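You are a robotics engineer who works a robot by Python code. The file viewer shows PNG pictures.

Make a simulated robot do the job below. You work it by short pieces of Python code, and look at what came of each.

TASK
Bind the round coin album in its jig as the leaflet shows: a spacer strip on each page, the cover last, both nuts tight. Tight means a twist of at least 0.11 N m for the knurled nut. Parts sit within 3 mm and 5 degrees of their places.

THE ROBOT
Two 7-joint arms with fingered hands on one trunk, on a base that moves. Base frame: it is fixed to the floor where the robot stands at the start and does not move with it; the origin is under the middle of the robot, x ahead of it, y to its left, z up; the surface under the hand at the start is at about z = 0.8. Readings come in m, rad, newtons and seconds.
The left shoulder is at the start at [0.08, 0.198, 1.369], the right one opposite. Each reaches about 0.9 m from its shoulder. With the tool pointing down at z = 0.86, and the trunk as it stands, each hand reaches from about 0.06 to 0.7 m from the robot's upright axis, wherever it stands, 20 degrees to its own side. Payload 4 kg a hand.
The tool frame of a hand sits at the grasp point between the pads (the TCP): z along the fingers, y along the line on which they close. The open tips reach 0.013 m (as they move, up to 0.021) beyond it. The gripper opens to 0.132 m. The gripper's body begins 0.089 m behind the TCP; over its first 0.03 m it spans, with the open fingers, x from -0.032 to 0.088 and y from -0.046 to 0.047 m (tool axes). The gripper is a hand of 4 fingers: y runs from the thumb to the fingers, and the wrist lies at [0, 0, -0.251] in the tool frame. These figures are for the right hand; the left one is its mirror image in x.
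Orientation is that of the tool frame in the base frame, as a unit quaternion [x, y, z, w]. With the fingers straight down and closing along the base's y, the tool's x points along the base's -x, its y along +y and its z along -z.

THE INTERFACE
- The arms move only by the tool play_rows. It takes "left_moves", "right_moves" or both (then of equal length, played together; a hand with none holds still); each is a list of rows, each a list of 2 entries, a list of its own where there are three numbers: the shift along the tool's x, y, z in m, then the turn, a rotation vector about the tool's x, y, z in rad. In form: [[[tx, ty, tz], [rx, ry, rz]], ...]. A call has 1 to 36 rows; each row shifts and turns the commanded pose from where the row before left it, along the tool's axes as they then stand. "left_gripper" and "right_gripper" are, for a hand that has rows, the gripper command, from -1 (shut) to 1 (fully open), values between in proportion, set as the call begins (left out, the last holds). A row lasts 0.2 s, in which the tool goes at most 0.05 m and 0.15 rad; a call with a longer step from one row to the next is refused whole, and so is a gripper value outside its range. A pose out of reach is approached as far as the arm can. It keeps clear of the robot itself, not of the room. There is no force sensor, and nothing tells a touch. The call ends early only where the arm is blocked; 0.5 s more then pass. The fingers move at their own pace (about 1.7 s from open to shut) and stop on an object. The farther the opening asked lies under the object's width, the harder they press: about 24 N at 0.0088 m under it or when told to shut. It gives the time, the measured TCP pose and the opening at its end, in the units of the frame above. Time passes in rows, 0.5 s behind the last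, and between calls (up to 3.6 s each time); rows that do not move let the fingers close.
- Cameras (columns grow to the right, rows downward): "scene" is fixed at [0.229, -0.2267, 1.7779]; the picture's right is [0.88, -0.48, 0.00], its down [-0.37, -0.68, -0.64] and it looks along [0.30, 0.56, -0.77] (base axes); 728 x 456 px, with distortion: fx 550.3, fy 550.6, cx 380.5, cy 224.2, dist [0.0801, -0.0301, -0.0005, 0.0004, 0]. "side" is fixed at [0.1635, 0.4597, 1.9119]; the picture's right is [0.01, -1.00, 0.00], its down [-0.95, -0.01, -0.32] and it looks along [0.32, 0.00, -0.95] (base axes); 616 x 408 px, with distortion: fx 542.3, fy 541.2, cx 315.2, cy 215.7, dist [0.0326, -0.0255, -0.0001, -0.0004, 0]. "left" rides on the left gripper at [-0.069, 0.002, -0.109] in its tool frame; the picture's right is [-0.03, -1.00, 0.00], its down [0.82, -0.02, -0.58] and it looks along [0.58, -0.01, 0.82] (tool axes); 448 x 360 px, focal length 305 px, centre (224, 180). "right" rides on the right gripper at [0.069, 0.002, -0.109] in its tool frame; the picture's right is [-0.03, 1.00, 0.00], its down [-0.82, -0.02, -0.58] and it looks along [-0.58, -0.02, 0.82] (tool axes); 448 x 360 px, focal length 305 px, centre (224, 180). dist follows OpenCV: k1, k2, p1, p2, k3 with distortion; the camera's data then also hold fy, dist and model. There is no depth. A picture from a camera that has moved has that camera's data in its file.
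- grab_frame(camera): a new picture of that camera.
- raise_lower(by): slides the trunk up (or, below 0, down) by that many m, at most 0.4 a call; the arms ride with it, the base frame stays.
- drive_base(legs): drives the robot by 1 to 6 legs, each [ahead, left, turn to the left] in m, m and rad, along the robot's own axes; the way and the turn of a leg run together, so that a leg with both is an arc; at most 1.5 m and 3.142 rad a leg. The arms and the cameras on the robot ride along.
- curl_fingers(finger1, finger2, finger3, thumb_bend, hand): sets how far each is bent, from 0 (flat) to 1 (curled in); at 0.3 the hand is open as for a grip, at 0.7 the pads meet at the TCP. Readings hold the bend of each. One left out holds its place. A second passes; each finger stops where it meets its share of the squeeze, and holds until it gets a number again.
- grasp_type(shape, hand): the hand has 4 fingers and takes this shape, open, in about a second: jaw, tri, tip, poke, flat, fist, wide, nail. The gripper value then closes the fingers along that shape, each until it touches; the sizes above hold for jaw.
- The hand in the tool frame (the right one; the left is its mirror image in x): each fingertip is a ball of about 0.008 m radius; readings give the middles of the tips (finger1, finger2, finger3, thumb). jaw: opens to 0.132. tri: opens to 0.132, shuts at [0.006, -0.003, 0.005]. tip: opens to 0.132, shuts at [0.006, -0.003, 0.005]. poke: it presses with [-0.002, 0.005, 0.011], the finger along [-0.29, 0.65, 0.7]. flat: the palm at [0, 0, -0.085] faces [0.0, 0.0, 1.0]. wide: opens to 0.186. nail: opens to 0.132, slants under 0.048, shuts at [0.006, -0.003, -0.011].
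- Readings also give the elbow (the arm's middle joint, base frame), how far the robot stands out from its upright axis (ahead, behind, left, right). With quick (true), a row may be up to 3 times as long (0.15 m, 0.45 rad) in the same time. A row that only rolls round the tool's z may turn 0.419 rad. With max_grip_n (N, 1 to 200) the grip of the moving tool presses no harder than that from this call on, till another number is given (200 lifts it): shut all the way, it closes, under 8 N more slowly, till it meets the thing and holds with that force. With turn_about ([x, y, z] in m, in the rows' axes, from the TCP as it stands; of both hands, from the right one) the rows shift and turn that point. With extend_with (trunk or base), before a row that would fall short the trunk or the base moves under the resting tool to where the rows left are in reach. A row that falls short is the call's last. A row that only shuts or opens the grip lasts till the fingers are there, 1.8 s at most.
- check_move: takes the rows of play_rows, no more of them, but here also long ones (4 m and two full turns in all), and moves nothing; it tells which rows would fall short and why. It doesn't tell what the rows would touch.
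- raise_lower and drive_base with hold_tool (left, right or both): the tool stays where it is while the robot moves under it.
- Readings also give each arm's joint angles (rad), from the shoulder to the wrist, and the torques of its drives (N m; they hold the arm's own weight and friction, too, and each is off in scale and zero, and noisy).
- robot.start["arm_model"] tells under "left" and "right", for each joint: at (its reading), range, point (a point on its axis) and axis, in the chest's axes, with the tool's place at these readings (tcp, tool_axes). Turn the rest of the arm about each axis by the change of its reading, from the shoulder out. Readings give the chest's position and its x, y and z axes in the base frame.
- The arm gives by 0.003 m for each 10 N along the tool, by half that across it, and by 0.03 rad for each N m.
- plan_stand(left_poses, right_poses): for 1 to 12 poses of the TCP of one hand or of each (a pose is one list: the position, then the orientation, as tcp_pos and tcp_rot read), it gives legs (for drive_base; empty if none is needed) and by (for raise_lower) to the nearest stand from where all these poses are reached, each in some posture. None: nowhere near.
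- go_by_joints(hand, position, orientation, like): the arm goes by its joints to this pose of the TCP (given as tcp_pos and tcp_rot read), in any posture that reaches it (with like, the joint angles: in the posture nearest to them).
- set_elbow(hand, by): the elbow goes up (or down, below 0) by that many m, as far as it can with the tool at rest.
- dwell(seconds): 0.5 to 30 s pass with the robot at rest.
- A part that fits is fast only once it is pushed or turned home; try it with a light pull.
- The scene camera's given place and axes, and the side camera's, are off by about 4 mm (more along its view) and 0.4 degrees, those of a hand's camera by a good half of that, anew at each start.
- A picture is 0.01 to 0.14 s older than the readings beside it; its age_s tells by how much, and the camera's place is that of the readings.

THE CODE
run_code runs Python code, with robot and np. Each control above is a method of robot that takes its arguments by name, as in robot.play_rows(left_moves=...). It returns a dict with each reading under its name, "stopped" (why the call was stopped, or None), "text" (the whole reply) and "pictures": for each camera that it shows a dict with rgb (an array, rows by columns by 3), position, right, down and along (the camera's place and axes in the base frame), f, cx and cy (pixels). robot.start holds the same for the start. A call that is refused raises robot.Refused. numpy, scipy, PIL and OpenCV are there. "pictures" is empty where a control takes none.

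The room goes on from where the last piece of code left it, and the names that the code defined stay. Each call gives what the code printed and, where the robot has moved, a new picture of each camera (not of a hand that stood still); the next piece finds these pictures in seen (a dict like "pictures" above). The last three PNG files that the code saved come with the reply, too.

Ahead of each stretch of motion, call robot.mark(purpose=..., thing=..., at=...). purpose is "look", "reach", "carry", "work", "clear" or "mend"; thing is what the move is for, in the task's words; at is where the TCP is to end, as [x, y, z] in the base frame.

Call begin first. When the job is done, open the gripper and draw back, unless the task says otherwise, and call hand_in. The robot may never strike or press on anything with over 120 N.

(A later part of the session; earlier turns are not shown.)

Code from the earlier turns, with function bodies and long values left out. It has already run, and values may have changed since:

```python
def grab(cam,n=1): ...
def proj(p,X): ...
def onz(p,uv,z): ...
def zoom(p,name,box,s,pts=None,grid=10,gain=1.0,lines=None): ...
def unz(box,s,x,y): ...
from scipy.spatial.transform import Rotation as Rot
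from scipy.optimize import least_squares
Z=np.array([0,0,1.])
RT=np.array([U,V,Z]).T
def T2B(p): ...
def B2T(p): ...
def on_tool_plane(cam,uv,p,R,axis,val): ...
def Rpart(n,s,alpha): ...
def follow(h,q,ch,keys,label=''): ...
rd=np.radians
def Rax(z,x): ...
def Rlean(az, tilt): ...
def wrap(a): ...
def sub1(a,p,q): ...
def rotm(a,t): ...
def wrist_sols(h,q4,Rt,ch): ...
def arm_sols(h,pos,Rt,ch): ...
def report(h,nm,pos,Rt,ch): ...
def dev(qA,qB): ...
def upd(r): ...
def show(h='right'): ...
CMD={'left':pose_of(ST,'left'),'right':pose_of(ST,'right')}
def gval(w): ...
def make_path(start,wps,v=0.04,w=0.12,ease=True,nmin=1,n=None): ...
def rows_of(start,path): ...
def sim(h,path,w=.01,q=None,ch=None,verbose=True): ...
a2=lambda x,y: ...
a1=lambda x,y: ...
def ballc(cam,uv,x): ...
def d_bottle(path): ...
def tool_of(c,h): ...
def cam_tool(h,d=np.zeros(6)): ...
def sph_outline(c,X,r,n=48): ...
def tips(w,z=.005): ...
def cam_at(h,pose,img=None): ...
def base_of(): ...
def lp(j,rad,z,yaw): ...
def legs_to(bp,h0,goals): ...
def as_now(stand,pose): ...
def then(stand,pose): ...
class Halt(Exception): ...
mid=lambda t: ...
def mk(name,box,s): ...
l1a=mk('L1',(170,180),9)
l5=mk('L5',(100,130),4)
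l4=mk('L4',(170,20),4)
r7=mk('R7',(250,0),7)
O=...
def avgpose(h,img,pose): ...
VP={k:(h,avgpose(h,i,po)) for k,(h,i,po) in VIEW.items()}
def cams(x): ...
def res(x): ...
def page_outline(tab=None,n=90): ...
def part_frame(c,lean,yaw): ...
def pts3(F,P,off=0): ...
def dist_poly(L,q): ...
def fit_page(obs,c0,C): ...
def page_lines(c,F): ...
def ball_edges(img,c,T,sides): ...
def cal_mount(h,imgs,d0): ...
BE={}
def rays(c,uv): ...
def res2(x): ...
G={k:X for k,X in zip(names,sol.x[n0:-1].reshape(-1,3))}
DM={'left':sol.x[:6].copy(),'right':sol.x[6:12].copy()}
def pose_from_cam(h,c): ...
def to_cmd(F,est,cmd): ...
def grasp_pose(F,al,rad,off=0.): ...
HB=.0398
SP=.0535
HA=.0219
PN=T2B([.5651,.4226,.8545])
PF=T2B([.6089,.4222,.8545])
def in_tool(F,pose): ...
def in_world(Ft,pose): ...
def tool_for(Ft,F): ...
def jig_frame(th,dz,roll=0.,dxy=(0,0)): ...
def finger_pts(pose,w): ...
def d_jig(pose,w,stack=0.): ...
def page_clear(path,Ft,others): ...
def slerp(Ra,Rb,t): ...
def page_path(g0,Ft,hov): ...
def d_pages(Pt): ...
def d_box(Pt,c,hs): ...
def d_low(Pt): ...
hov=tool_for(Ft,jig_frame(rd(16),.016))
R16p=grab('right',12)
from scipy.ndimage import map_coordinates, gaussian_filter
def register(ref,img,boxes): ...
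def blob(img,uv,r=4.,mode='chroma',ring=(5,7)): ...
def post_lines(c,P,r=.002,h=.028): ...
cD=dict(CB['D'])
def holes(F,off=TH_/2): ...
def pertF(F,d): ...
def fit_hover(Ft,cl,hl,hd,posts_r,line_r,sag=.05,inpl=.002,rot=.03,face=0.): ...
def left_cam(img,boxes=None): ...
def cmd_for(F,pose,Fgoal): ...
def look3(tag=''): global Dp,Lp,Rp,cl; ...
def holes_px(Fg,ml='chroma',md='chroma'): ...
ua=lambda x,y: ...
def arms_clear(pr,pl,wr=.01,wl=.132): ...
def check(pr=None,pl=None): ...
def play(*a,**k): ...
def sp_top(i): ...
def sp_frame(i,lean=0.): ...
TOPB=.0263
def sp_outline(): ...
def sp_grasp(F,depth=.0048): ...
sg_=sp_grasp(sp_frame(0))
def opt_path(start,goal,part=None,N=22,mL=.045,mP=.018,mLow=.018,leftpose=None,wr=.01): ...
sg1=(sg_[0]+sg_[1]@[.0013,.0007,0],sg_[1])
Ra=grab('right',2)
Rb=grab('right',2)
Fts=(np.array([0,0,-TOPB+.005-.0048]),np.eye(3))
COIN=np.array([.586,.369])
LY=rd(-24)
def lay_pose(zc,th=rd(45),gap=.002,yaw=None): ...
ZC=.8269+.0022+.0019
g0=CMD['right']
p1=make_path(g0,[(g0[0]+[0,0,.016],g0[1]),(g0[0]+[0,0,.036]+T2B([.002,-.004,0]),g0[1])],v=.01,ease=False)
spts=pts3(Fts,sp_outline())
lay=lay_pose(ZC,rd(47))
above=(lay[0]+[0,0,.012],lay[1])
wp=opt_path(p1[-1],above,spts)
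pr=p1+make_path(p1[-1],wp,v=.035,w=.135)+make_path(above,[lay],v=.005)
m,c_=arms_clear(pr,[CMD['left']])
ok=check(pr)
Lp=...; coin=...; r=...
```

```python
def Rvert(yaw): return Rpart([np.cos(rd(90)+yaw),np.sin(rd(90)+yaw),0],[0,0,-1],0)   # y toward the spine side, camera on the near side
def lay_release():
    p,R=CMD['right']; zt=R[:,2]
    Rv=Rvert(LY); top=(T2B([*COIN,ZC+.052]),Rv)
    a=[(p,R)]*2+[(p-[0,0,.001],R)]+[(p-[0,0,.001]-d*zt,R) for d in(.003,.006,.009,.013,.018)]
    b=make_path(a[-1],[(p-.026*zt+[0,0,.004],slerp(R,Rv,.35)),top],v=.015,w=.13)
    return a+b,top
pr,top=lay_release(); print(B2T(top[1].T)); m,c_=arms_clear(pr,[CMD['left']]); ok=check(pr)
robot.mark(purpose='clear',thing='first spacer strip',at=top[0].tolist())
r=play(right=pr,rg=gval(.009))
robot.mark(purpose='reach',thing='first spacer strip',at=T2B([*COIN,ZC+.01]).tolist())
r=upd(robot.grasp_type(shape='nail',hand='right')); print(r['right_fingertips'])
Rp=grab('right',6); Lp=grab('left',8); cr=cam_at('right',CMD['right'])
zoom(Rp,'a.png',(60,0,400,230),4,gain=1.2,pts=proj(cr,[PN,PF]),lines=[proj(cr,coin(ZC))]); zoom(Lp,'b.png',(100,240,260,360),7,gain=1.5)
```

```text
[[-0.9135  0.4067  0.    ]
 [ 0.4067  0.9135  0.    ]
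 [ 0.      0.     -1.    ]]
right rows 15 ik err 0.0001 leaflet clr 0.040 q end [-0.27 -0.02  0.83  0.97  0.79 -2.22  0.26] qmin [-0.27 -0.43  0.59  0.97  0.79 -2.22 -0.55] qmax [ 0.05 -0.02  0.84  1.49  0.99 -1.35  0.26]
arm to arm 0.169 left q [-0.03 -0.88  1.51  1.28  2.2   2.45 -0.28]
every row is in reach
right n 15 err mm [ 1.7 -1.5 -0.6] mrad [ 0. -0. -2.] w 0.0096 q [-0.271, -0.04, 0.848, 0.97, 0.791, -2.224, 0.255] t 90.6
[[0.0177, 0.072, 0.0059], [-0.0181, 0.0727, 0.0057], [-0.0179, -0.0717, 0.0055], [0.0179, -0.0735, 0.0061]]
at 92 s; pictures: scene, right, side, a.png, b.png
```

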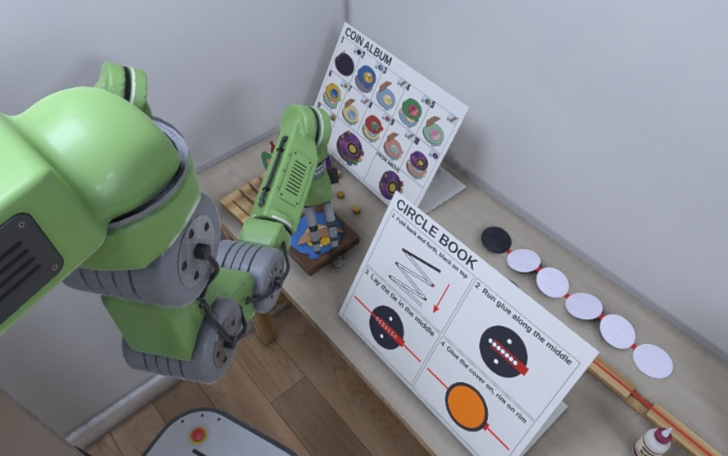

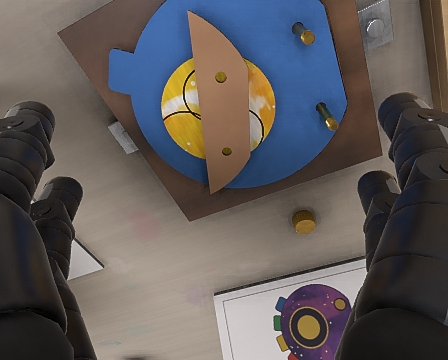

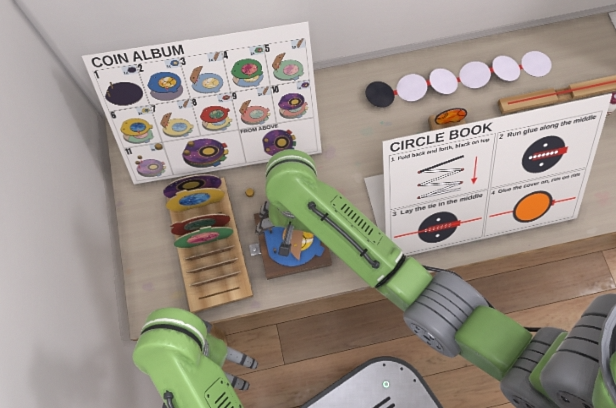

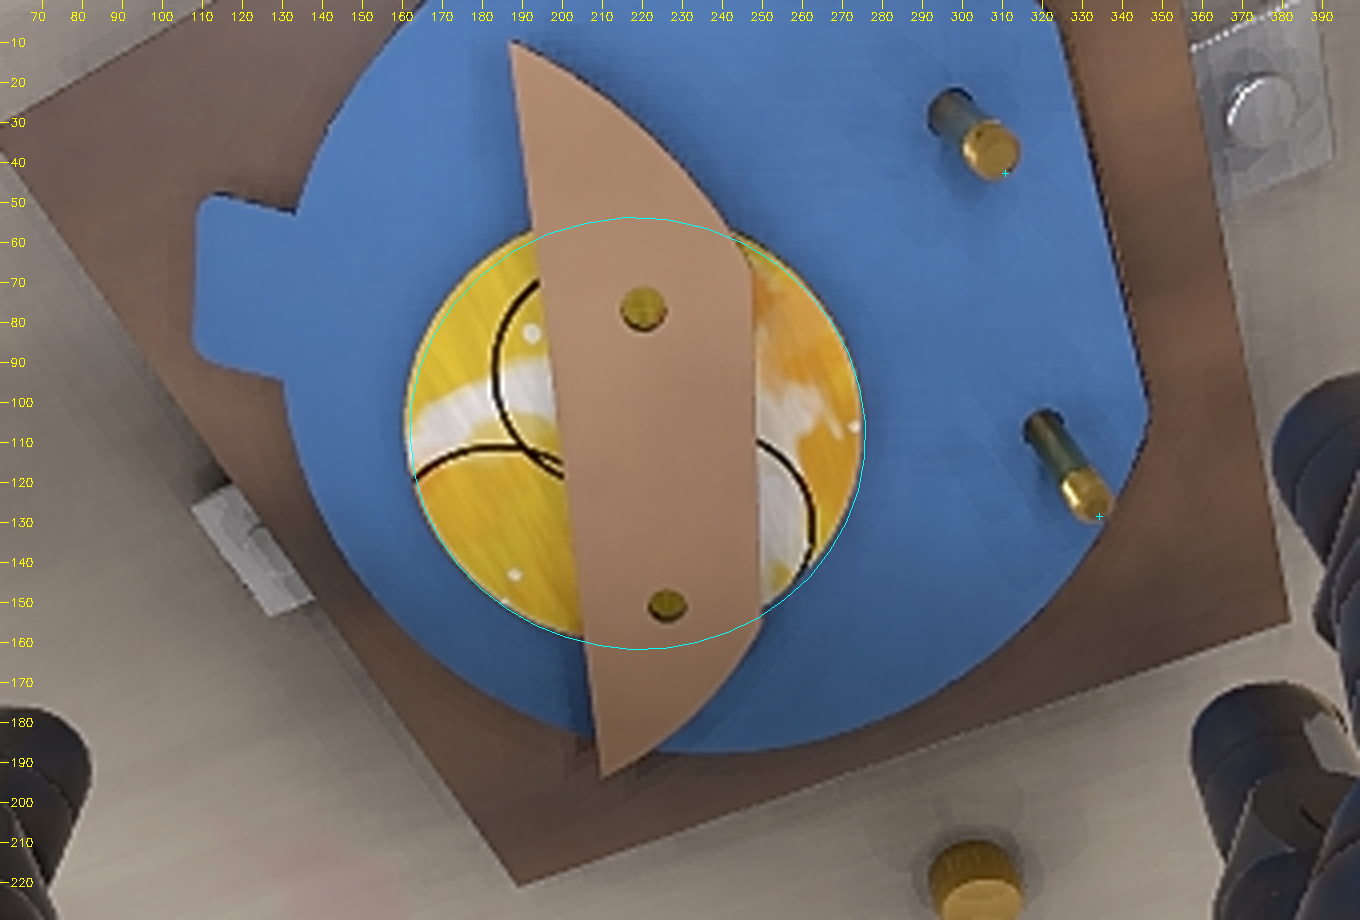

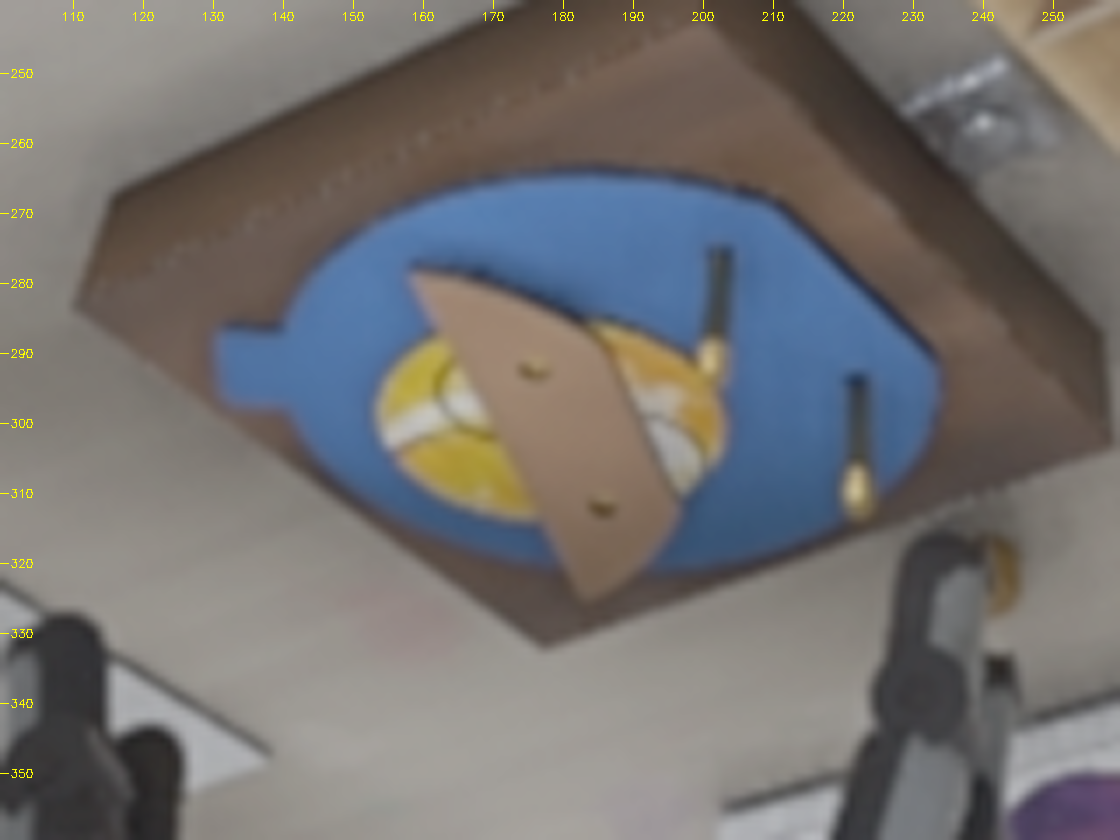

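```python
RA1=Rp; RA1pose=CMD['right']
zoom(Rp,'a.png',(280,10,350,140),9,gain=1.3,grid=5); zoom(Rp,'b.png',(175,0,265,200),6,gain=1.1)
ua=lambda x,y:np.array(unz((60,0),4,x,y))
def pnp(obs,sp=.002,sr=.006,pose0=None,quiet=False):
    pose0=pose0 or CMD['right']; X=np.array([o[0] for o in obs]); uv=np.array([o[1] for o in obs])
    s=least_squares(lambda d:np.r_[((proj(cam_at('right',pertF(pose0,d)),X)-uv)/.6).ravel(),d[:3]/sp,d[3:]/sr],np.zeros(6),x_scale=.002)
    if not quiet: print('pnp mm',np.round(B2T(s.x[:3])*1e3,1),'mrad',np.round(B2T(s.x[3:])*1e3),'res px',np.round(s.fun[:-6]*.6,1))
    return pertF(pose0,s.x)
zb=.8291
obs=[(G['j_fr'],ua(519,886)),(G['j_fl'],ua(1291,621)),(G['j_nr'],ua(-4,135)),(np.r_[PN[:2],zb],ua(951,112)),(np.r_[PF[:2],zb],ua(1044,427)),(PN,ua(991,149)),(PF,ua(1090,500)),(G['screw'],ua(1264,112))]
po=pnp(obs); c=cam_at('right',po)
for z in(.831,.833,.835):
    P=[B2T(onz(c,ua(*q),z)) for q in((644,308),(667,605),(511,42),(602,778),(752,268),(762,620))]
    print(z,np.round(P,4)[:,:2].tolist(),'holes %.4f len %.4f'%(np.linalg.norm(P[0]-P[1]),np.linalg.norm(P[2]-P[3])))
```

```text
pnp mm [ 3.7  0.8 -1.7] mrad [-8. 20.  0.] res px [-0.3 -0.7 -0.3 -0.5  0.3 -0.1 -0.3  0.  -0.2  0.6  0.8  0.2  1.1  1.6 -1.4 -1.7]
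0.831 [[0.57, 0.3794], [0.6112, 0.3635], [0.536, 0.3785], [0.6363, 0.3399], [0.5713, 0.3941], [0.6196, 0.3755]] holes 0.0442 len 0.1075
0.833 [[0.5695, 0.3797], [0.6102, 0.364], [0.5359, 0.3788], [0.635, 0.3406], [0.5708, 0.3942], [0.6185, 0.3758]] holes 0.0436 len 0.1062
0.835 [[0.569, 0.38], [0.6092, 0.3645], [0.5359, 0.3791], [0.6337, 0.3414], [0.5703, 0.3943], [0.6174, 0.3762]] holes 0.0431 len 0.1049
at 92 s; pictures: a.png, b.png
```

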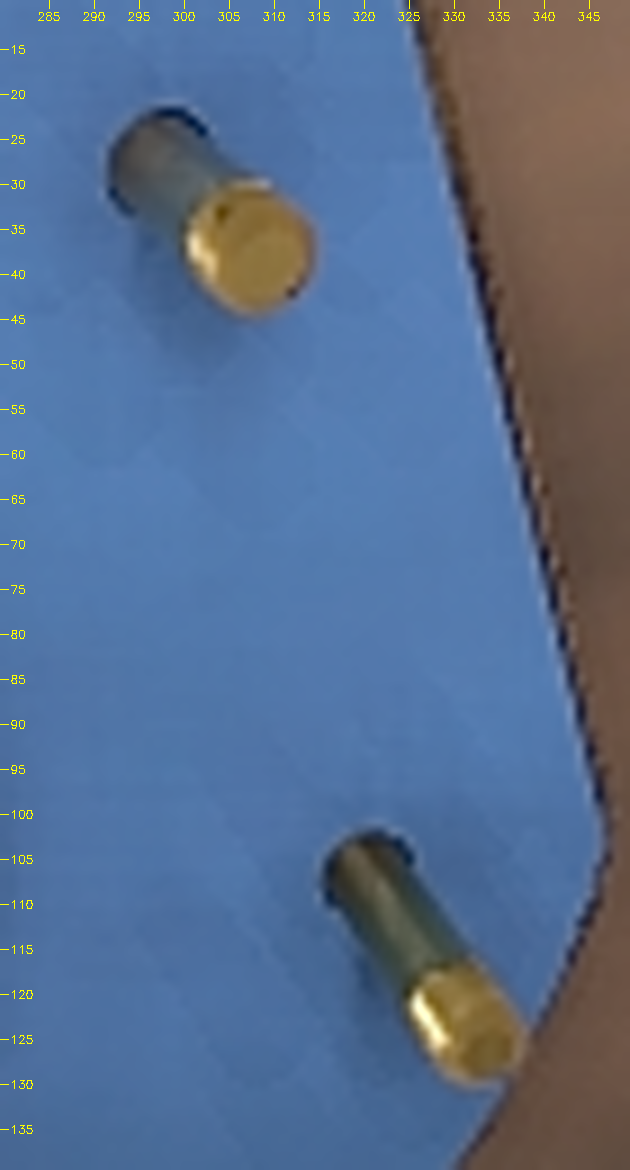

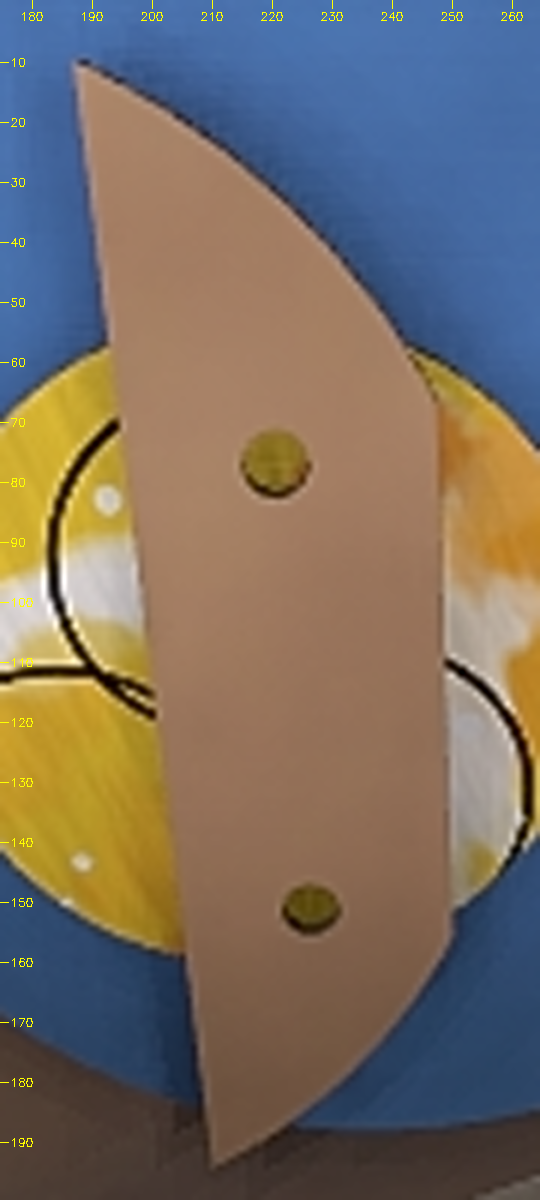

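```python
ra1=mk('A1',(60,0),4); ra1z=mk('A1',(280,10),9); r16=mk('R16',(130,0),13)
O2={k:list(v) for k,v in O.items() if k.startswith(('j_','pn','pf','screw','r_','nut1','s1','s2','s3'))}
O2['j_fr']+=[ra1(519,886)];O2['j_fl']+=[ra1(1291,621)];O2['j_nr']+=[ra1(-4,135)];O2['screw']+=[ra1(1262,108)]
O2['pn_t']=[l1a(340,482),l5(434,573),l4(664,465),r7(956,516),ra1z(261,256),r16(772,205)]
O2['pf_t']=[l1a(596,782),l5(516,659),l4(768,614),r7(724,554),ra1z(487,1048),r16(868,852)]
O2['pn_b']+=[r16(128,78)];O2['pf_b']+=[r16(368,745)]
O2['pn_h']=[ra1z(160,162)];O2['pf_h']=[ra1z(369,873)]
VP['A1']=('right',avgpose('right',RA1,RA1pose)); VP['R16']=('right',avgpose('right',R16p,hov)); vn=list(VP)
n0=24+6*len(vn); free=[k for k in O2 if k.startswith(('screw','r_','nut1','s1','s2','s3'))]
def model(y):
    cu,cv,yaw,hs,zt,pu,pv,pyaw,ha,ztip,zb_,tp=y[:12]; Rz=rotm(Z,yaw); M={}
    for k,(a,b) in{'j_nl':(-1,1),'j_fl':(1,1),'j_fr':(1,-1),'j_nr':(-1,-1)}.items(): M[k]=T2B(np.array([cu,cv,zt])+Rz@[a*hs,b*hs,0])
    M['j_nl_b']=np.r_[M['j_nl'][:2],.8]; dv=rotm(Z,pyaw)@[ha,0,0]
    for k,sg in(('pn',-1),('pf',1)):
        for sfx,z in(('_t',ztip),('_b',zb_),('_h',zb_+tp)): M[k+sfx]=T2B(np.array([pu,pv,z])+sg*dv)
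    for i,k in enumerate(free): M[k]=y[12+3*i:15+3*i]
    return M
y0=np.r_[.5874,.381,-.01,.0695,.824,.587,.4224,-.01,.022,.854,.8265,.0022,np.array([G[k] for k in free]).ravel()]
sig=np.r_[[.0025,.0025,.004,.004,.004,.004]*2,[.003]*3,[.004]*3,[.003]*3,[.004]*3,np.tile([.001]*3+[.0025]*3,len(vn))]
byc={}
for k,L in O2.items():
    for c,uv in L: byc.setdefault(c,[]).append((k,uv))
def res3(x):
    C=cams(x); M=model(x[n0:]); e=[x[:n0]/sig,[(x[n0+11]-.0022)/.0003,(x[n0+2]-x[n0+7])/.003]]
    for c,L in byc.items(): e.append(((proj(C[c],[M[k] for k,_ in L])-np.array([uv for _,uv in L]))/.45).ravel())
    for h,d in(('left',x[:6]),('right',x[6:12])):
        c=cam_tool(h,d);T,uv=BE[h]; e.append((np.linalg.norm(np.cross(T-c['position'],rays(c,uv)),axis=1)-.008)/.0012)
    return np.concatenate(e)
xs=np.zeros(n0); xs[:6]=DM['left']; xs[6:12]=DM['right']
sol3=least_squares(res3,np.r_[xs,y0],loss='soft_l1',x_scale=.002)
print(sol3.x[:n0].reshape(-1,6),vn,np.sqrt(np.mean(sol3.fun**2))); print(sol3.x[n0:n0+12])
M3=model(sol3.x[n0:]); C3=cams(sol3.x)
for k in M3: print(k,B2T(M3[k]))
print('A1 resid',np.round(proj(C3['A1'],[M3[k] for k,_ in byc['A1']])-np.array([uv for _,uv in byc['A1']]),1).tolist())
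```

```text
[[ 0.0052  0.0002  0.0043  0.001  -0.001   0.0034]
 [ 0.0027  0.0013 -0.0008  0.0023  0.0022 -0.0029]
 [-0.0003 -0.0005  0.0009 -0.0023  0.0003 -0.0005]
 [-0.0011 -0.0002 -0.001   0.0016  0.0006  0.0002]
 [-0.0003 -0.0009 -0.001  -0.0007 -0.0001 -0.    ]
 [ 0.0001 -0.0005 -0.0006 -0.0017  0.0005  0.0016]
 [-0.0005  0.0014 -0.      0.0009  0.0006  0.0007]
 [-0.0003  0.0008  0.0007 -0.0003 -0.0008 -0.0001]
 [-0.0019 -0.0003  0.0001  0.0004  0.0015  0.0025]
 [-0.0001 -0.0004  0.0008  0.0005  0.0015 -0.0034]
 [ 0.0004 -0.     -0.0003 -0.0001 -0.0008  0.0001]
 [ 0.0017  0.0006 -0.0002 -0.0054  0.0054  0.0005]
 [ 0.0012 -0.0004  0.0002  0.0006 -0.0002 -0.0006]] ['L1', 'L3', 'L4', 'L5', 'R7', 'R8', 'R11', 'A1', 'R16'] 0.7359777214674316
[ 0.5866  0.3806 -0.0109  0.0692  0.8242  0.5865  0.4216 -0.0101  0.0219  0.8539  0.8263  0.0021]
j_nl [0.5181 0.4506 0.8242]
j_fl [0.6566 0.449  0.8242]
j_fr [0.6551 0.3106 0.8242]
j_nr [0.5166 0.3121 0.8242]
j_nl_b [0.5181 0.4506 0.8   ]
pn_t [0.5646 0.4218 0.8539]
pn_b [0.5646 0.4218 0.8263]
pn_h [0.5646 0.4218 0.8283]
pf_t [0.6084 0.4214 0.8539]
pf_b [0.6084 0.4214 0.8263]
pf_h [0.6084 0.4214 0.8283]
nut1 [0.7149 0.4472 0.808 ]
r_nr [0.489  0.4852 0.8208]
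r_nr_b [0.4893 0.4853 0.7999]
r_nl [0.4841 0.6134 0.82  ]
screw [0.5873 0.4636 0.8038]
s1r [0.5107 0.4963 0.8375]
s1l [0.5067 0.6033 0.8371]
s2r [0.5385 0.4976 0.8376]
s2l [0.5349 0.6045 0.8368]
s3r [0.5667 0.4987 0.8372]
s3l [0.5627 0.6063 0.8367]
A1 resid [[0.1, -2.0], [-0.7, -1.1], [-0.3, 0.4], [0.7, 0.1], [0.0, 0.1], [-0.8, -0.2], [0.4, 0.5], [0.1, 0.0]]
at 92 s; pictures: none, as the robot has not moved
```

```python
G.update(M3); CB=C3; DM={'left':sol3.x[:6].copy(),'right':sol3.x[6:12].copy()}
PN,PF=M3['pn_t'],M3['pf_t']; HC=(PN+PF)/2; JYAW=-.0101; ZB=.8263; TP=.0021
cD=dict(CB['D']); dd0=(np.array([(273.65,248.45),(269.4,228.3)])-proj(cD,[PN-[0,0,.0007],PF-[0,0,.0015]])).mean(0); print(dd0); cD['cx']+=dd0[0];cD['cy']+=dd0[1]
def flat_frame(c,hn,hf,z0):
    """level part frame from its two holes in the picture; height from their distance"""
    f=lambda z:np.linalg.norm(onz(c,hn,z)-onz(c,hf,z))-2*HA
    zz=z0-f(z0)*.002/(f(z0+.002)-f(z0)); z=(zz+z0)/2
    A,B_=onz(c,hn,z),onz(c,hf,z); a=(A-B_)/np.linalg.norm(A-B_); s=np.cross(a,Z)
    print('top z by holes %.4f, expected %.4f'%(zz,z0),'mid',B2T((A+B_)/2),'yaw',np.round(np.degrees(np.arctan2(-B2T(s)[0],B2T(s)[1])),1))
    return (A+B_)/2-HB*s-[0,0,TP/2],np.array([a,Z,s]).T
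po=pose_from_cam('right',C3['A1']); c=cam_at('right',po)
ub=lambda x,y:np.array(unz((175,0),6,x,y))
ZC=ZB+TP+.0016
Fs=flat_frame(c,ub(276,463),ub(311,909),ZC+TP)
print(B2T(onz(c,ub(438,420),ZC+TP)-Fs[0])@B2T(Fs[1][:,2]),B2T(onz(c,ub(140,600),ZC+TP)-Fs[0])@B2T(Fs[1][:,2]))
def over_strip(Fs,z):
    a,n,s=Fs[1].T; p=Fs[0]+s*(TOPB+SP)/2; return np.r_[p[:2],z],np.array([a,s,-n]).T
def cmd_from(actual_goal,actual_now):
    p,R=CMD['right']; return p+actual_goal[0]-actual_now[0],actual_goal[1]@actual_now[1].T@R
tg=cmd_from(over_strip(Fs,ZC+.033),po); print(B2T(tg[0]),np.linalg.det(tg[1]),B2T(tg[1].T))
r=play(right=make_path(CMD['right'],[tg],n=8)+[tg]*5,rg=gval(.038),max_grip_n=30); print(r['right_fingertips'],r['right_bend'])
```

```text
[-0.3264  0.0107]
top z by holes 0.8333, expected 0.8321 mid [0.5892 0.3705 0.8327] yaw -21.1
0.05383131841515678 0.026559405793764073
[0.5873 0.371  0.8641] 1.0000000000000009 [[-0.9331  0.3596 -0.005 ]
 [ 0.3595  0.9331  0.007 ]
 [ 0.0072  0.0048 -1.    ]]
right n 13 err mm [ 0.6 -0.7 -0.1] mrad [ 7. -1. -5.] w 0.0376 q [-0.269, -0.026, 0.787, 0.979, 0.747, -2.14, 0.155] t 94.3
[[0.0174, 0.0273, -0.0111], [-0.0181, 0.027, -0.0104], [-0.0184, -0.0273, -0.0106], [0.0177, -0.0269, -0.01]] [0.63, 0.63, 0.63, 0.47]
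at 94 s; pictures: scene, right, side
```

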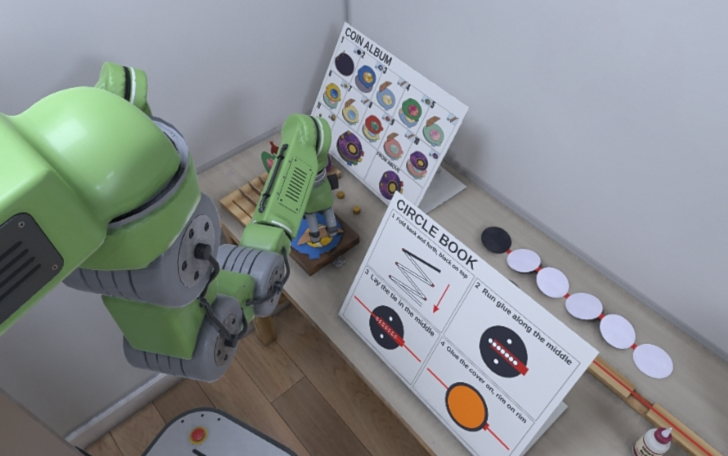

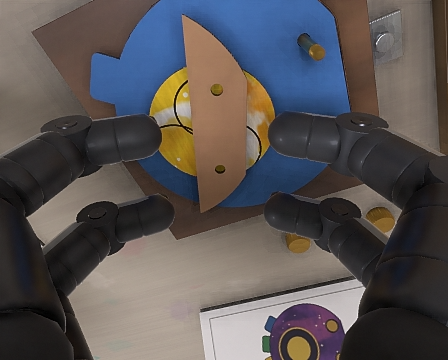

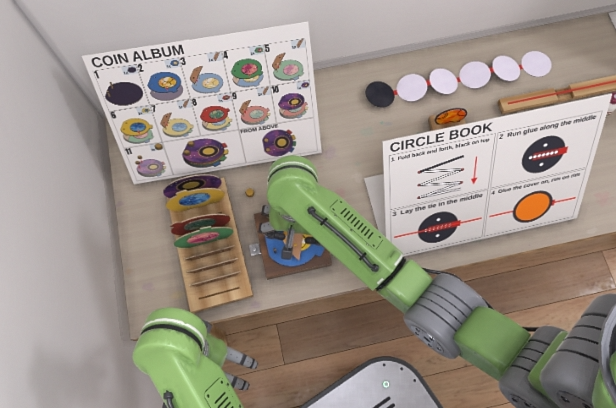

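```python
Rp=grab('right',6); Lp=grab('left',10); Sp=grab('scene',6)
zoom(Rp,'a.png',(40,0,400,260),3.8,gain=1.7); zoom(Lp,'b.png',(120,250,260,360),9,gain=1.7)
for P in(PN,PF): print(CMD['right'][1].T@(P-CMD['right'][0]))
```

```text
[0.0394 0.0392 0.0102]
[-0.0015  0.0545  0.0106]
at 94 s; pictures: a.png, b.png
```

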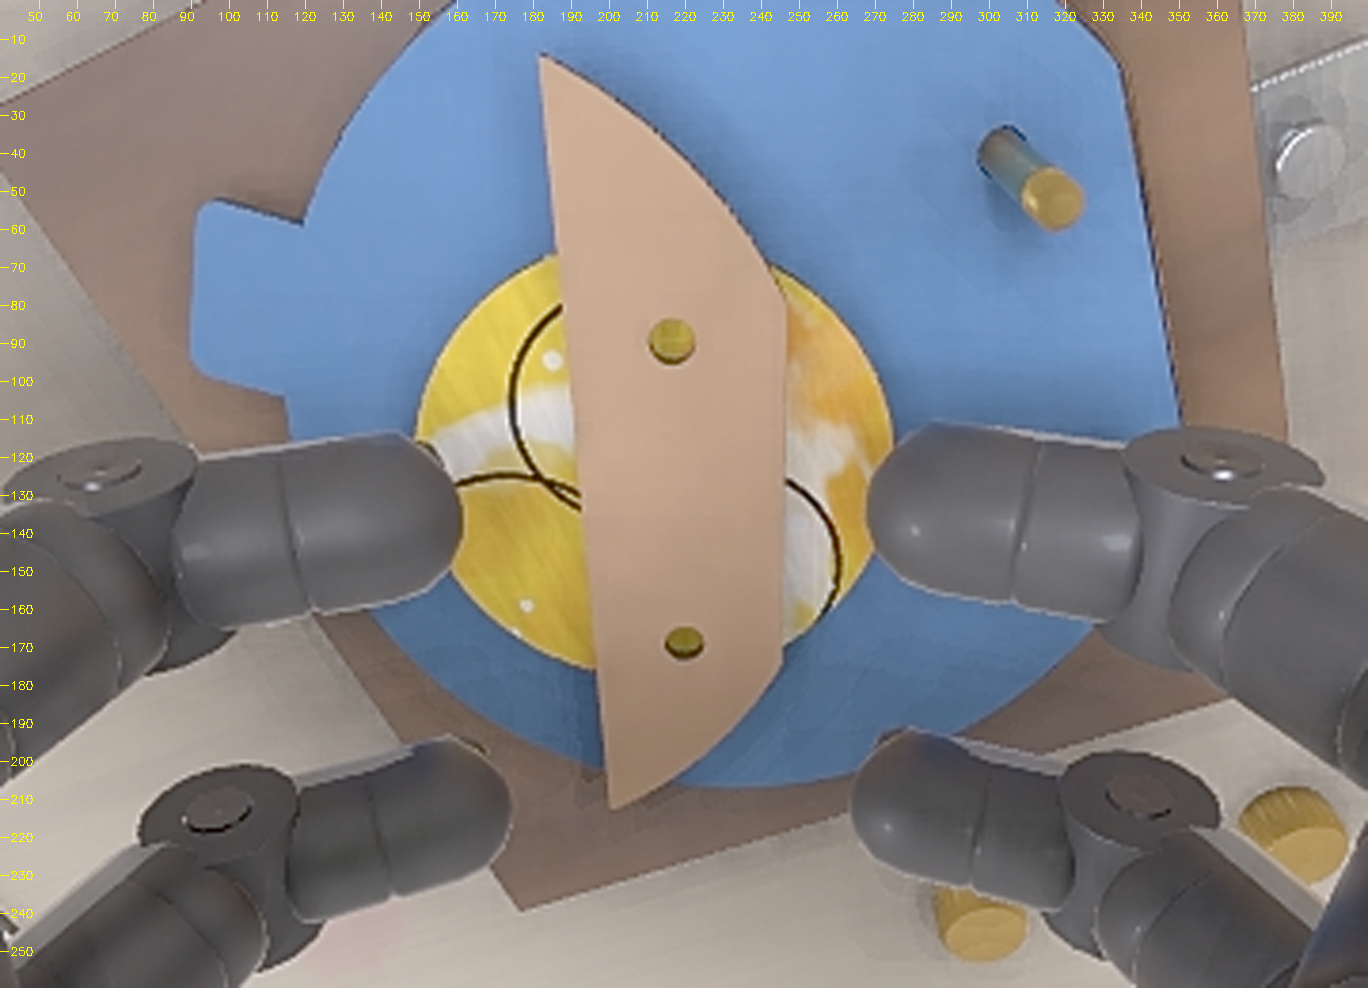

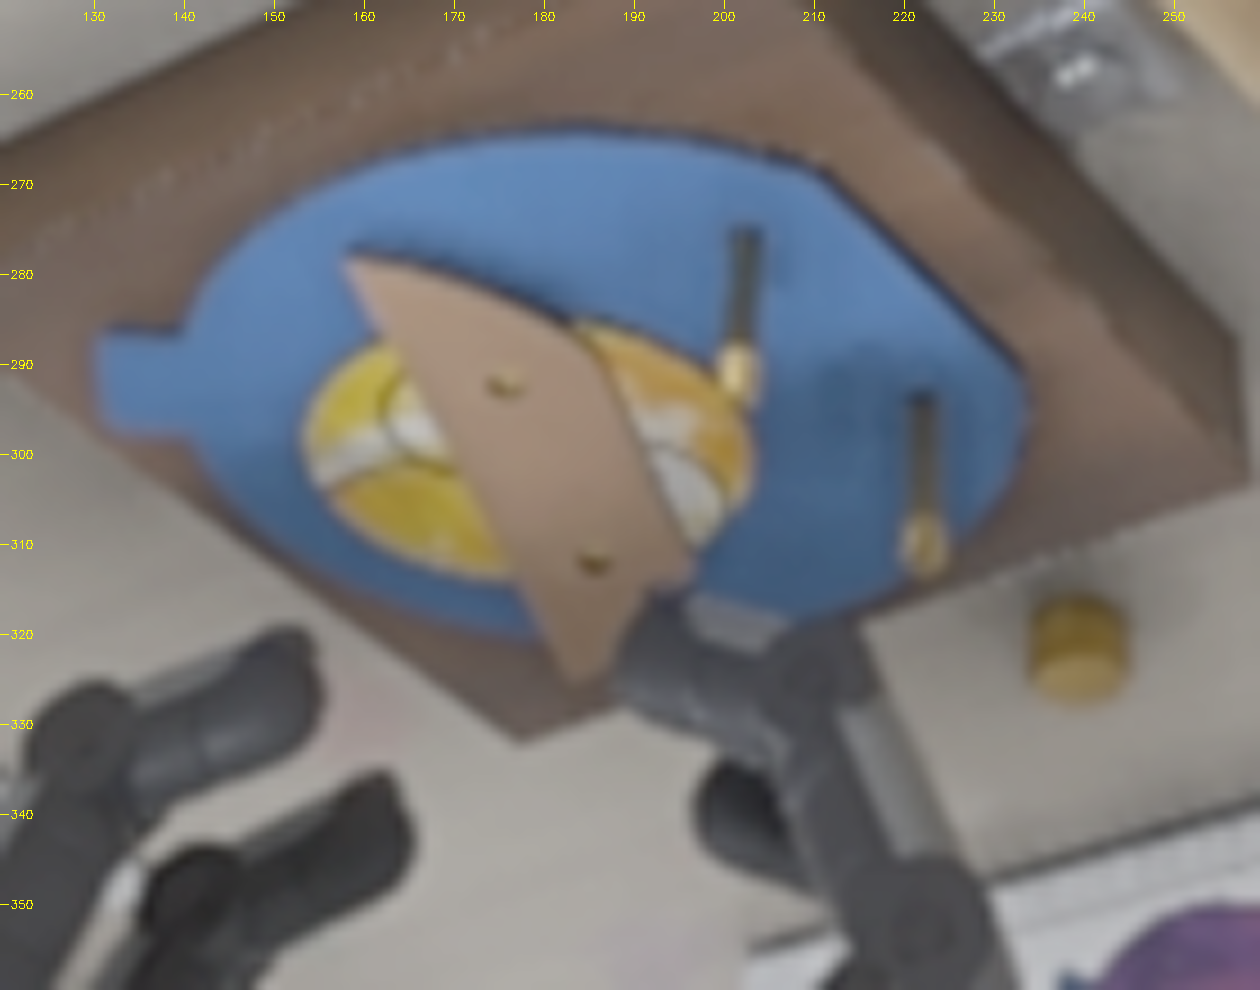

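```python
ua=lambda x,y:np.array(unz((40,0),3.8,x,y))
obs=[(G['j_fr'],ua(521,911)),(G['pn_h'],ua(1001,149)),(PN,ua(1056,202)),(G['screw'],ua(1310,155))]
po=pnp(obs); c=cam_at('right',po)
Fs=flat_frame(c,ua(672,341),ua(684,642),ZC+TP)
print('strip in tool',in_tool(Fs,po)[0]+in_tool(Fs,po)[1][:,2]*(TOPB+SP)/2, np.round(in_tool(Fs,po)[1],3))
tg=cmd_from(over_strip(Fs,ZC),po); print(B2T(tg[0]),B2T(CMD['right'][0]),Rot.from_matrix(tg[1]@CMD['right'][1].T).as_rotvec())
```

```text
pnp mm [ 1.6 -0.1 -2.1] mrad [ -0.   9. -11.] res px [-0.5 -0.5  0.   0.6  0.4  0.2 -0.2 -0.5]
top z by holes 0.8319, expected 0.8321 mid [0.5893 0.3707 0.832 ] yaw -21.5
strip in tool [-0.0006 -0.      0.031 ] [[ 1.     0.004  0.003]
 [-0.003  0.003  1.   ]
 [ 0.004 -1.     0.003]]
[0.5878 0.3709 0.8321] [0.5873 0.371  0.8641] [-0.0038 -0.0031  0.0034]
at 94 s; pictures: none, as the robot has not moved
```

```python
tg=(np.r_[tg[0][:2],.8308],CMD['right'][1])
r=play(right=make_path(CMD['right'],[(tg[0]+[0,0,.005],tg[1])],v=.01)+[(tg[0]+[0,0,.002],tg[1]),tg]); print(r['right_fingertips'],r['right_joint torques'])
Rp=grab('right',4); Lp=grab('left',10)
zoom(Rp,'a.png',(60,10,380,260),4,gain=1.7); zoom(Lp,'b.png',(120,250,260,350),9,gain=1.7)
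```

```text
right n 6 err mm [ 0.9  1.1 -0.8] mrad [ 2.  3. -1.] w 0.0376 q [-0.271, 0.017, 0.695, 0.946, 0.675, -2.019, 0.082] t 95.8
[[0.0174, 0.0273, -0.0111], [-0.0181, 0.027, -0.0104], [-0.0184, -0.0273, -0.0106], [0.0177, -0.0269, -0.01]] [-0.47, 15.52, 12.26, 9.86, -0.01, 0.02, 0.06]
at 96 s; pictures: scene, right, side, a.png, b.png
```

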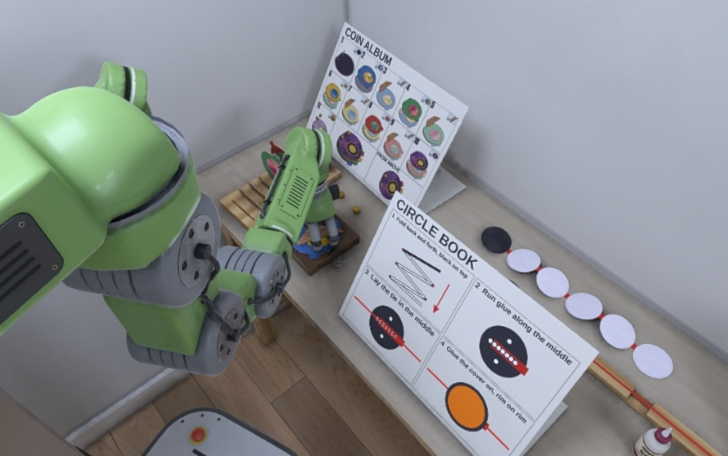

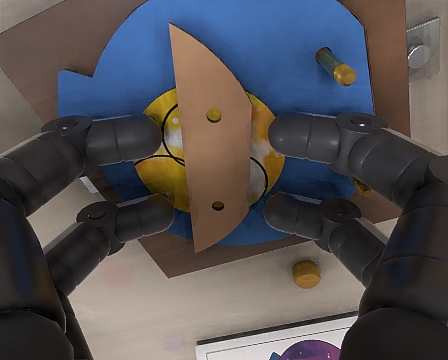

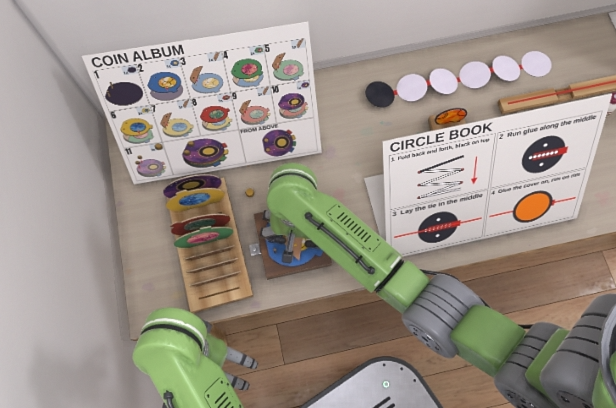

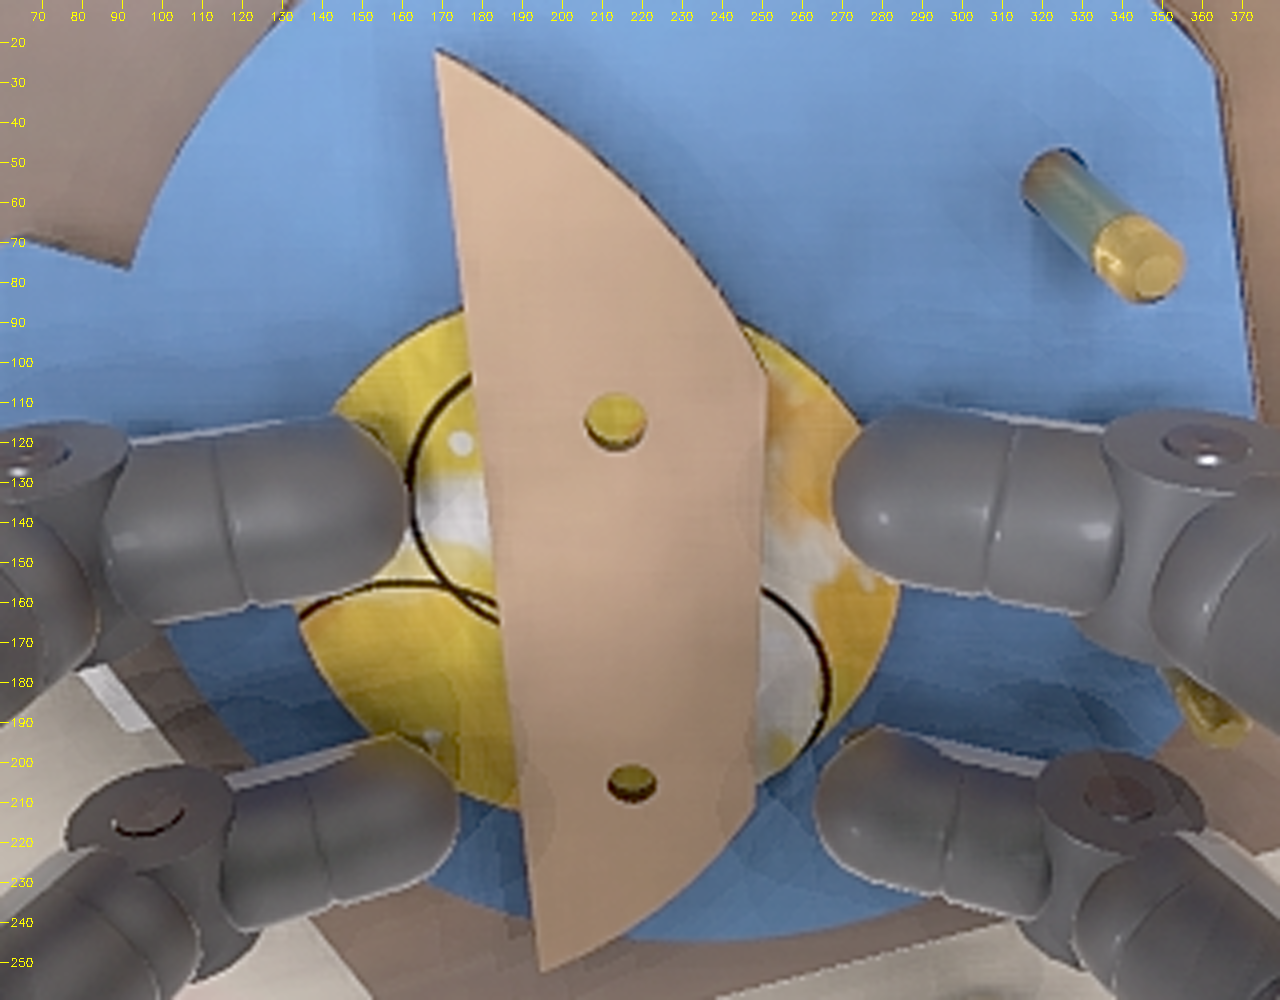

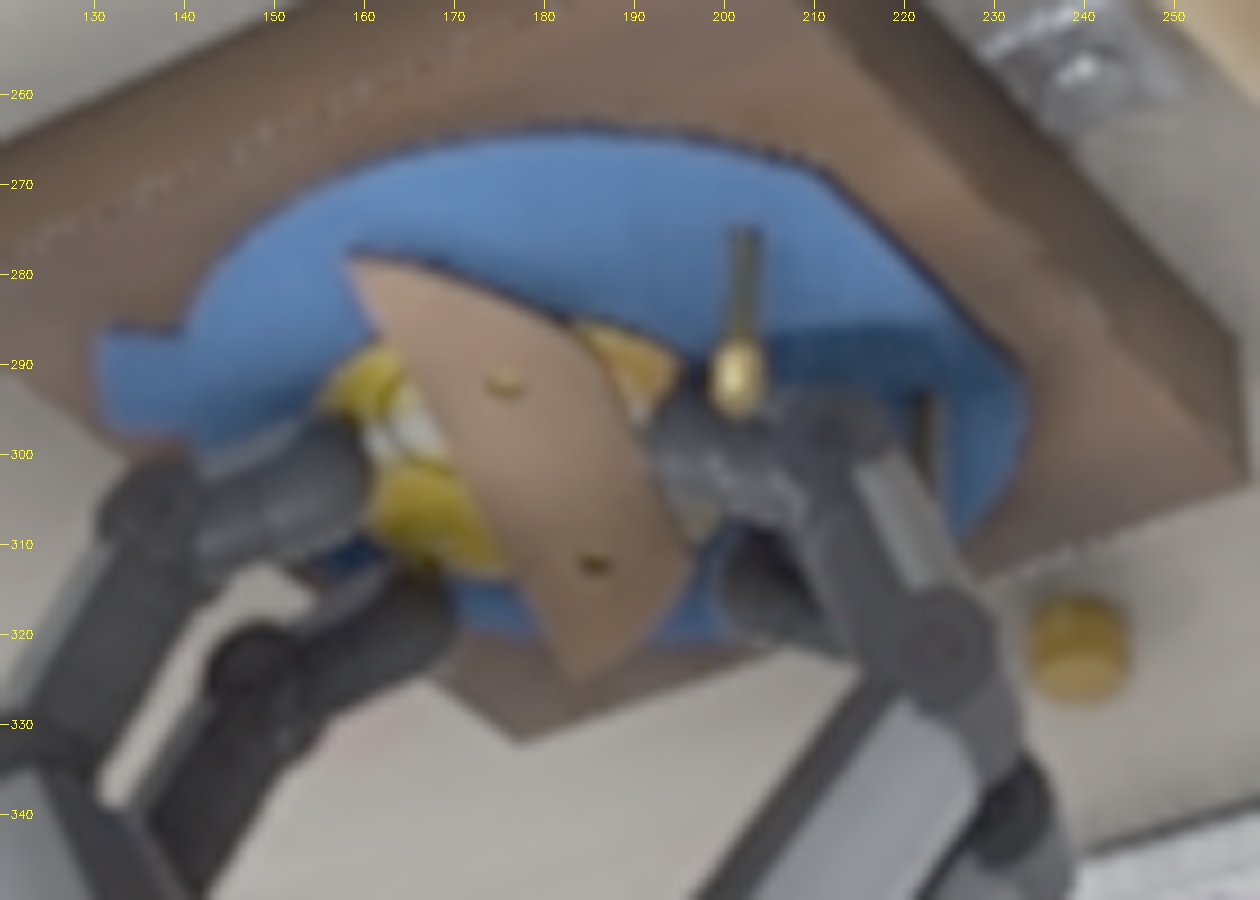

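```python
def hole_fit(img,uv,r0,sign=None,n=36):
    """ellipse centre of a hole from its outer edge against the part's face colour"""
    A=img['avg']; uv=np.array(uv,float)
    for it in range(3):
        t=np.linspace(0,2*np.pi,n,endpoint=False); D=np.c_[np.cos(t),np.sin(t)]; ss=np.arange(r0*.45,r0*1.55,.1); E=[]
        for d in D:
            xy=uv+np.outer(ss,d); val=np.array([map_coordinates(A[...,k],(xy[:,1],xy[:,0]),order=1) for k in range(3)]).T
            dist=np.linalg.norm(val-val[-8:].mean(0),axis=1); thr=max(14,.45*dist.max()); idx=np.nonzero(dist>thr)[0]
            if len(idx): E.append(xy[idx[-1]])
        E=np.array(E); s=least_squares(lambda x:np.hypot((E[:,0]-x[0])/x[2],(E[:,1]-x[1])/x[3])-1,[*uv,r0,r0*.9],loss='soft_l1',f_scale=.04); uv=s.x[:2]
    return s.x
def strip_in_tool(img,g0,g1,r0=7.5,r1=6):
    h0=hole_fit(img,g0,r0);h1=hole_fit(img,g1,r1); ct=cam_tool('right',DM['right']); P=lambda uv,z:on_tool_plane(ct,uv,np.zeros(3),np.eye(3),2,z)
    f=lambda z:np.linalg.norm(P(h0[:2],z)-P(h1[:2],z))-2*HA; z=-f(0)*.01/(f(.01)-f(0))
    print('holes px',np.round(h0,2),np.round(h1,2),'in tool',P(h0[:2],z),P(h1[:2],z)); return P(h0[:2],z),P(h1[:2],z)
strip_in_tool(Rp,(213.5,115),(217.5,205.5)); Rprev=Rp
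p,R=CMD['right']; r=play(right=[(p-[0,0,.0012],R)]); print(r['right_fingertips'],r['right_joint torques'])
Rp=grab('right',4); strip_in_tool(Rp,(213.5,115),(217.5,205.5))
FB=[(95,110,165,165),(265,108,335,165),(120,190,178,240),(262,188,320,240)]
zoom(Rp,'a.png',(60,10,380,260),4,gain=1.7)
```

```text
holes px [213.54 115.11   7.8    7.29] [217.55 205.48   6.1    4.74] in tool [ 0.0227 -0.0005 -0.0032] [-0.0211 -0.0005 -0.0032]
right n 1 err mm [1.8 0.1 0.2] mrad [ 4.  0. -1.] w 0.0376 q [-0.272, 0.017, 0.691, 0.944, 0.67, -2.012, 0.08] t 96.3
[[0.0174, 0.0273, -0.0111], [-0.0181, 0.027, -0.0104], [-0.0184, -0.0273, -0.0106], [0.0177, -0.0269, -0.01]] [-0.37, 15.63, 11.77, 9.62, -0.02, -0.04, 0.04]
Traceback (most recent call last):
  File "code74", line 19, in <module>
    Rp=grab('right',4); strip_in_tool(Rp,(213.5,115),(217.5,205.5))
                        ~~~~~~~~~~~~~^^^^^^^^^^^^^^^^^^^^^^^^^^^^^^
  File "code74", line 14, in strip_in_tool
    h0=hole_fit(img,g0,r0);h1=hole_fit(img,g1,r1); ct=cam_tool('right',DM['right']); P=lambda uv,z:on_tool_plane(ct,uv,np.zeros(3),np.eye(3),2,z)
                              ~~~~~~~~^^^^^^^^^^^
  File "code74", line 11, in hole_fit
    E=np.array(E); s=least_squares(lambda x:np.hypot((E[:,0]-x[0])/x[2],(E[:,1]-x[1])/x[3])-1,[*uv,r0,r0*.9],loss='soft_l1',f_scale=.04); uv=s.x[:2]
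                     ~~~~~~~~~~~~~^^^^^^^^^^^^^^^^^^^^^^^^^^^^^^^^^^^^^^^^^^^^^^^^^^^^^^^^^^^^^^^^^^^^^^^^^^^^^^^^^^^^^^^^^^^^^^^^^^^^^^
  File "code74", line 11, in <lambda>
    E=np.array(E); s=least_squares(lambda x:np.hypot((E[:,0]-x[0])/x[2],(E[:,1]-x[1])/x[3])-1,[*uv,r0,r0*.9],loss='soft_l1',f_scale=.04); uv=s.x[:2]
                                                      ~^^^^^
IndexError: too many indices for array: array is 1-dimensional, but 2 were indexed
at 96 s; pictures: scene, side
```

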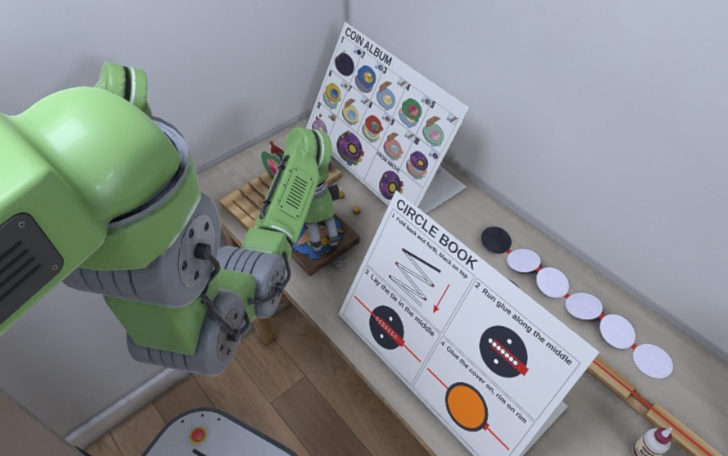

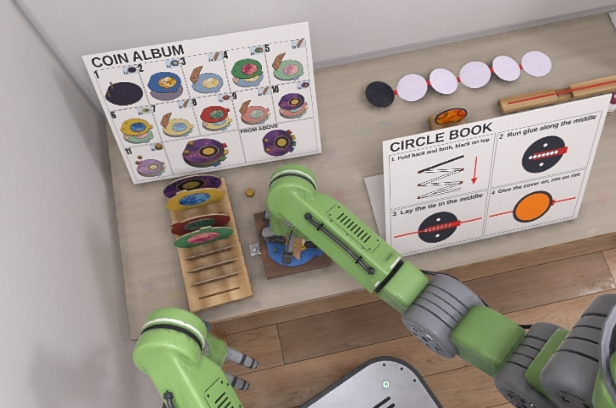

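```python
zoom(Rp,'a.png',(60,10,380,260),4,gain=1.7)
print(register(Rprev,Rp,[(200,100,228,130),(205,195,232,218),(160,10,200,50),(310,40,360,90),(95,110,135,165),(300,108,335,165),(120,200,160,240),(280,195,320,240)]))
```

```text
[[-0.6055  3.7578  0.2039]
 [-0.4741  3.5429  0.2311]
 [-1.1874  3.6954  0.2097]
 [ 0.1004  3.755   0.4927]
 [-0.0574  0.0196  0.378 ]
 [ 0.0049  0.0108  0.0977]
 [-0.0436  0.0131  0.1471]
 [ 0.0476  0.0269  0.1971]]
at 96 s; pictures: a.png
```

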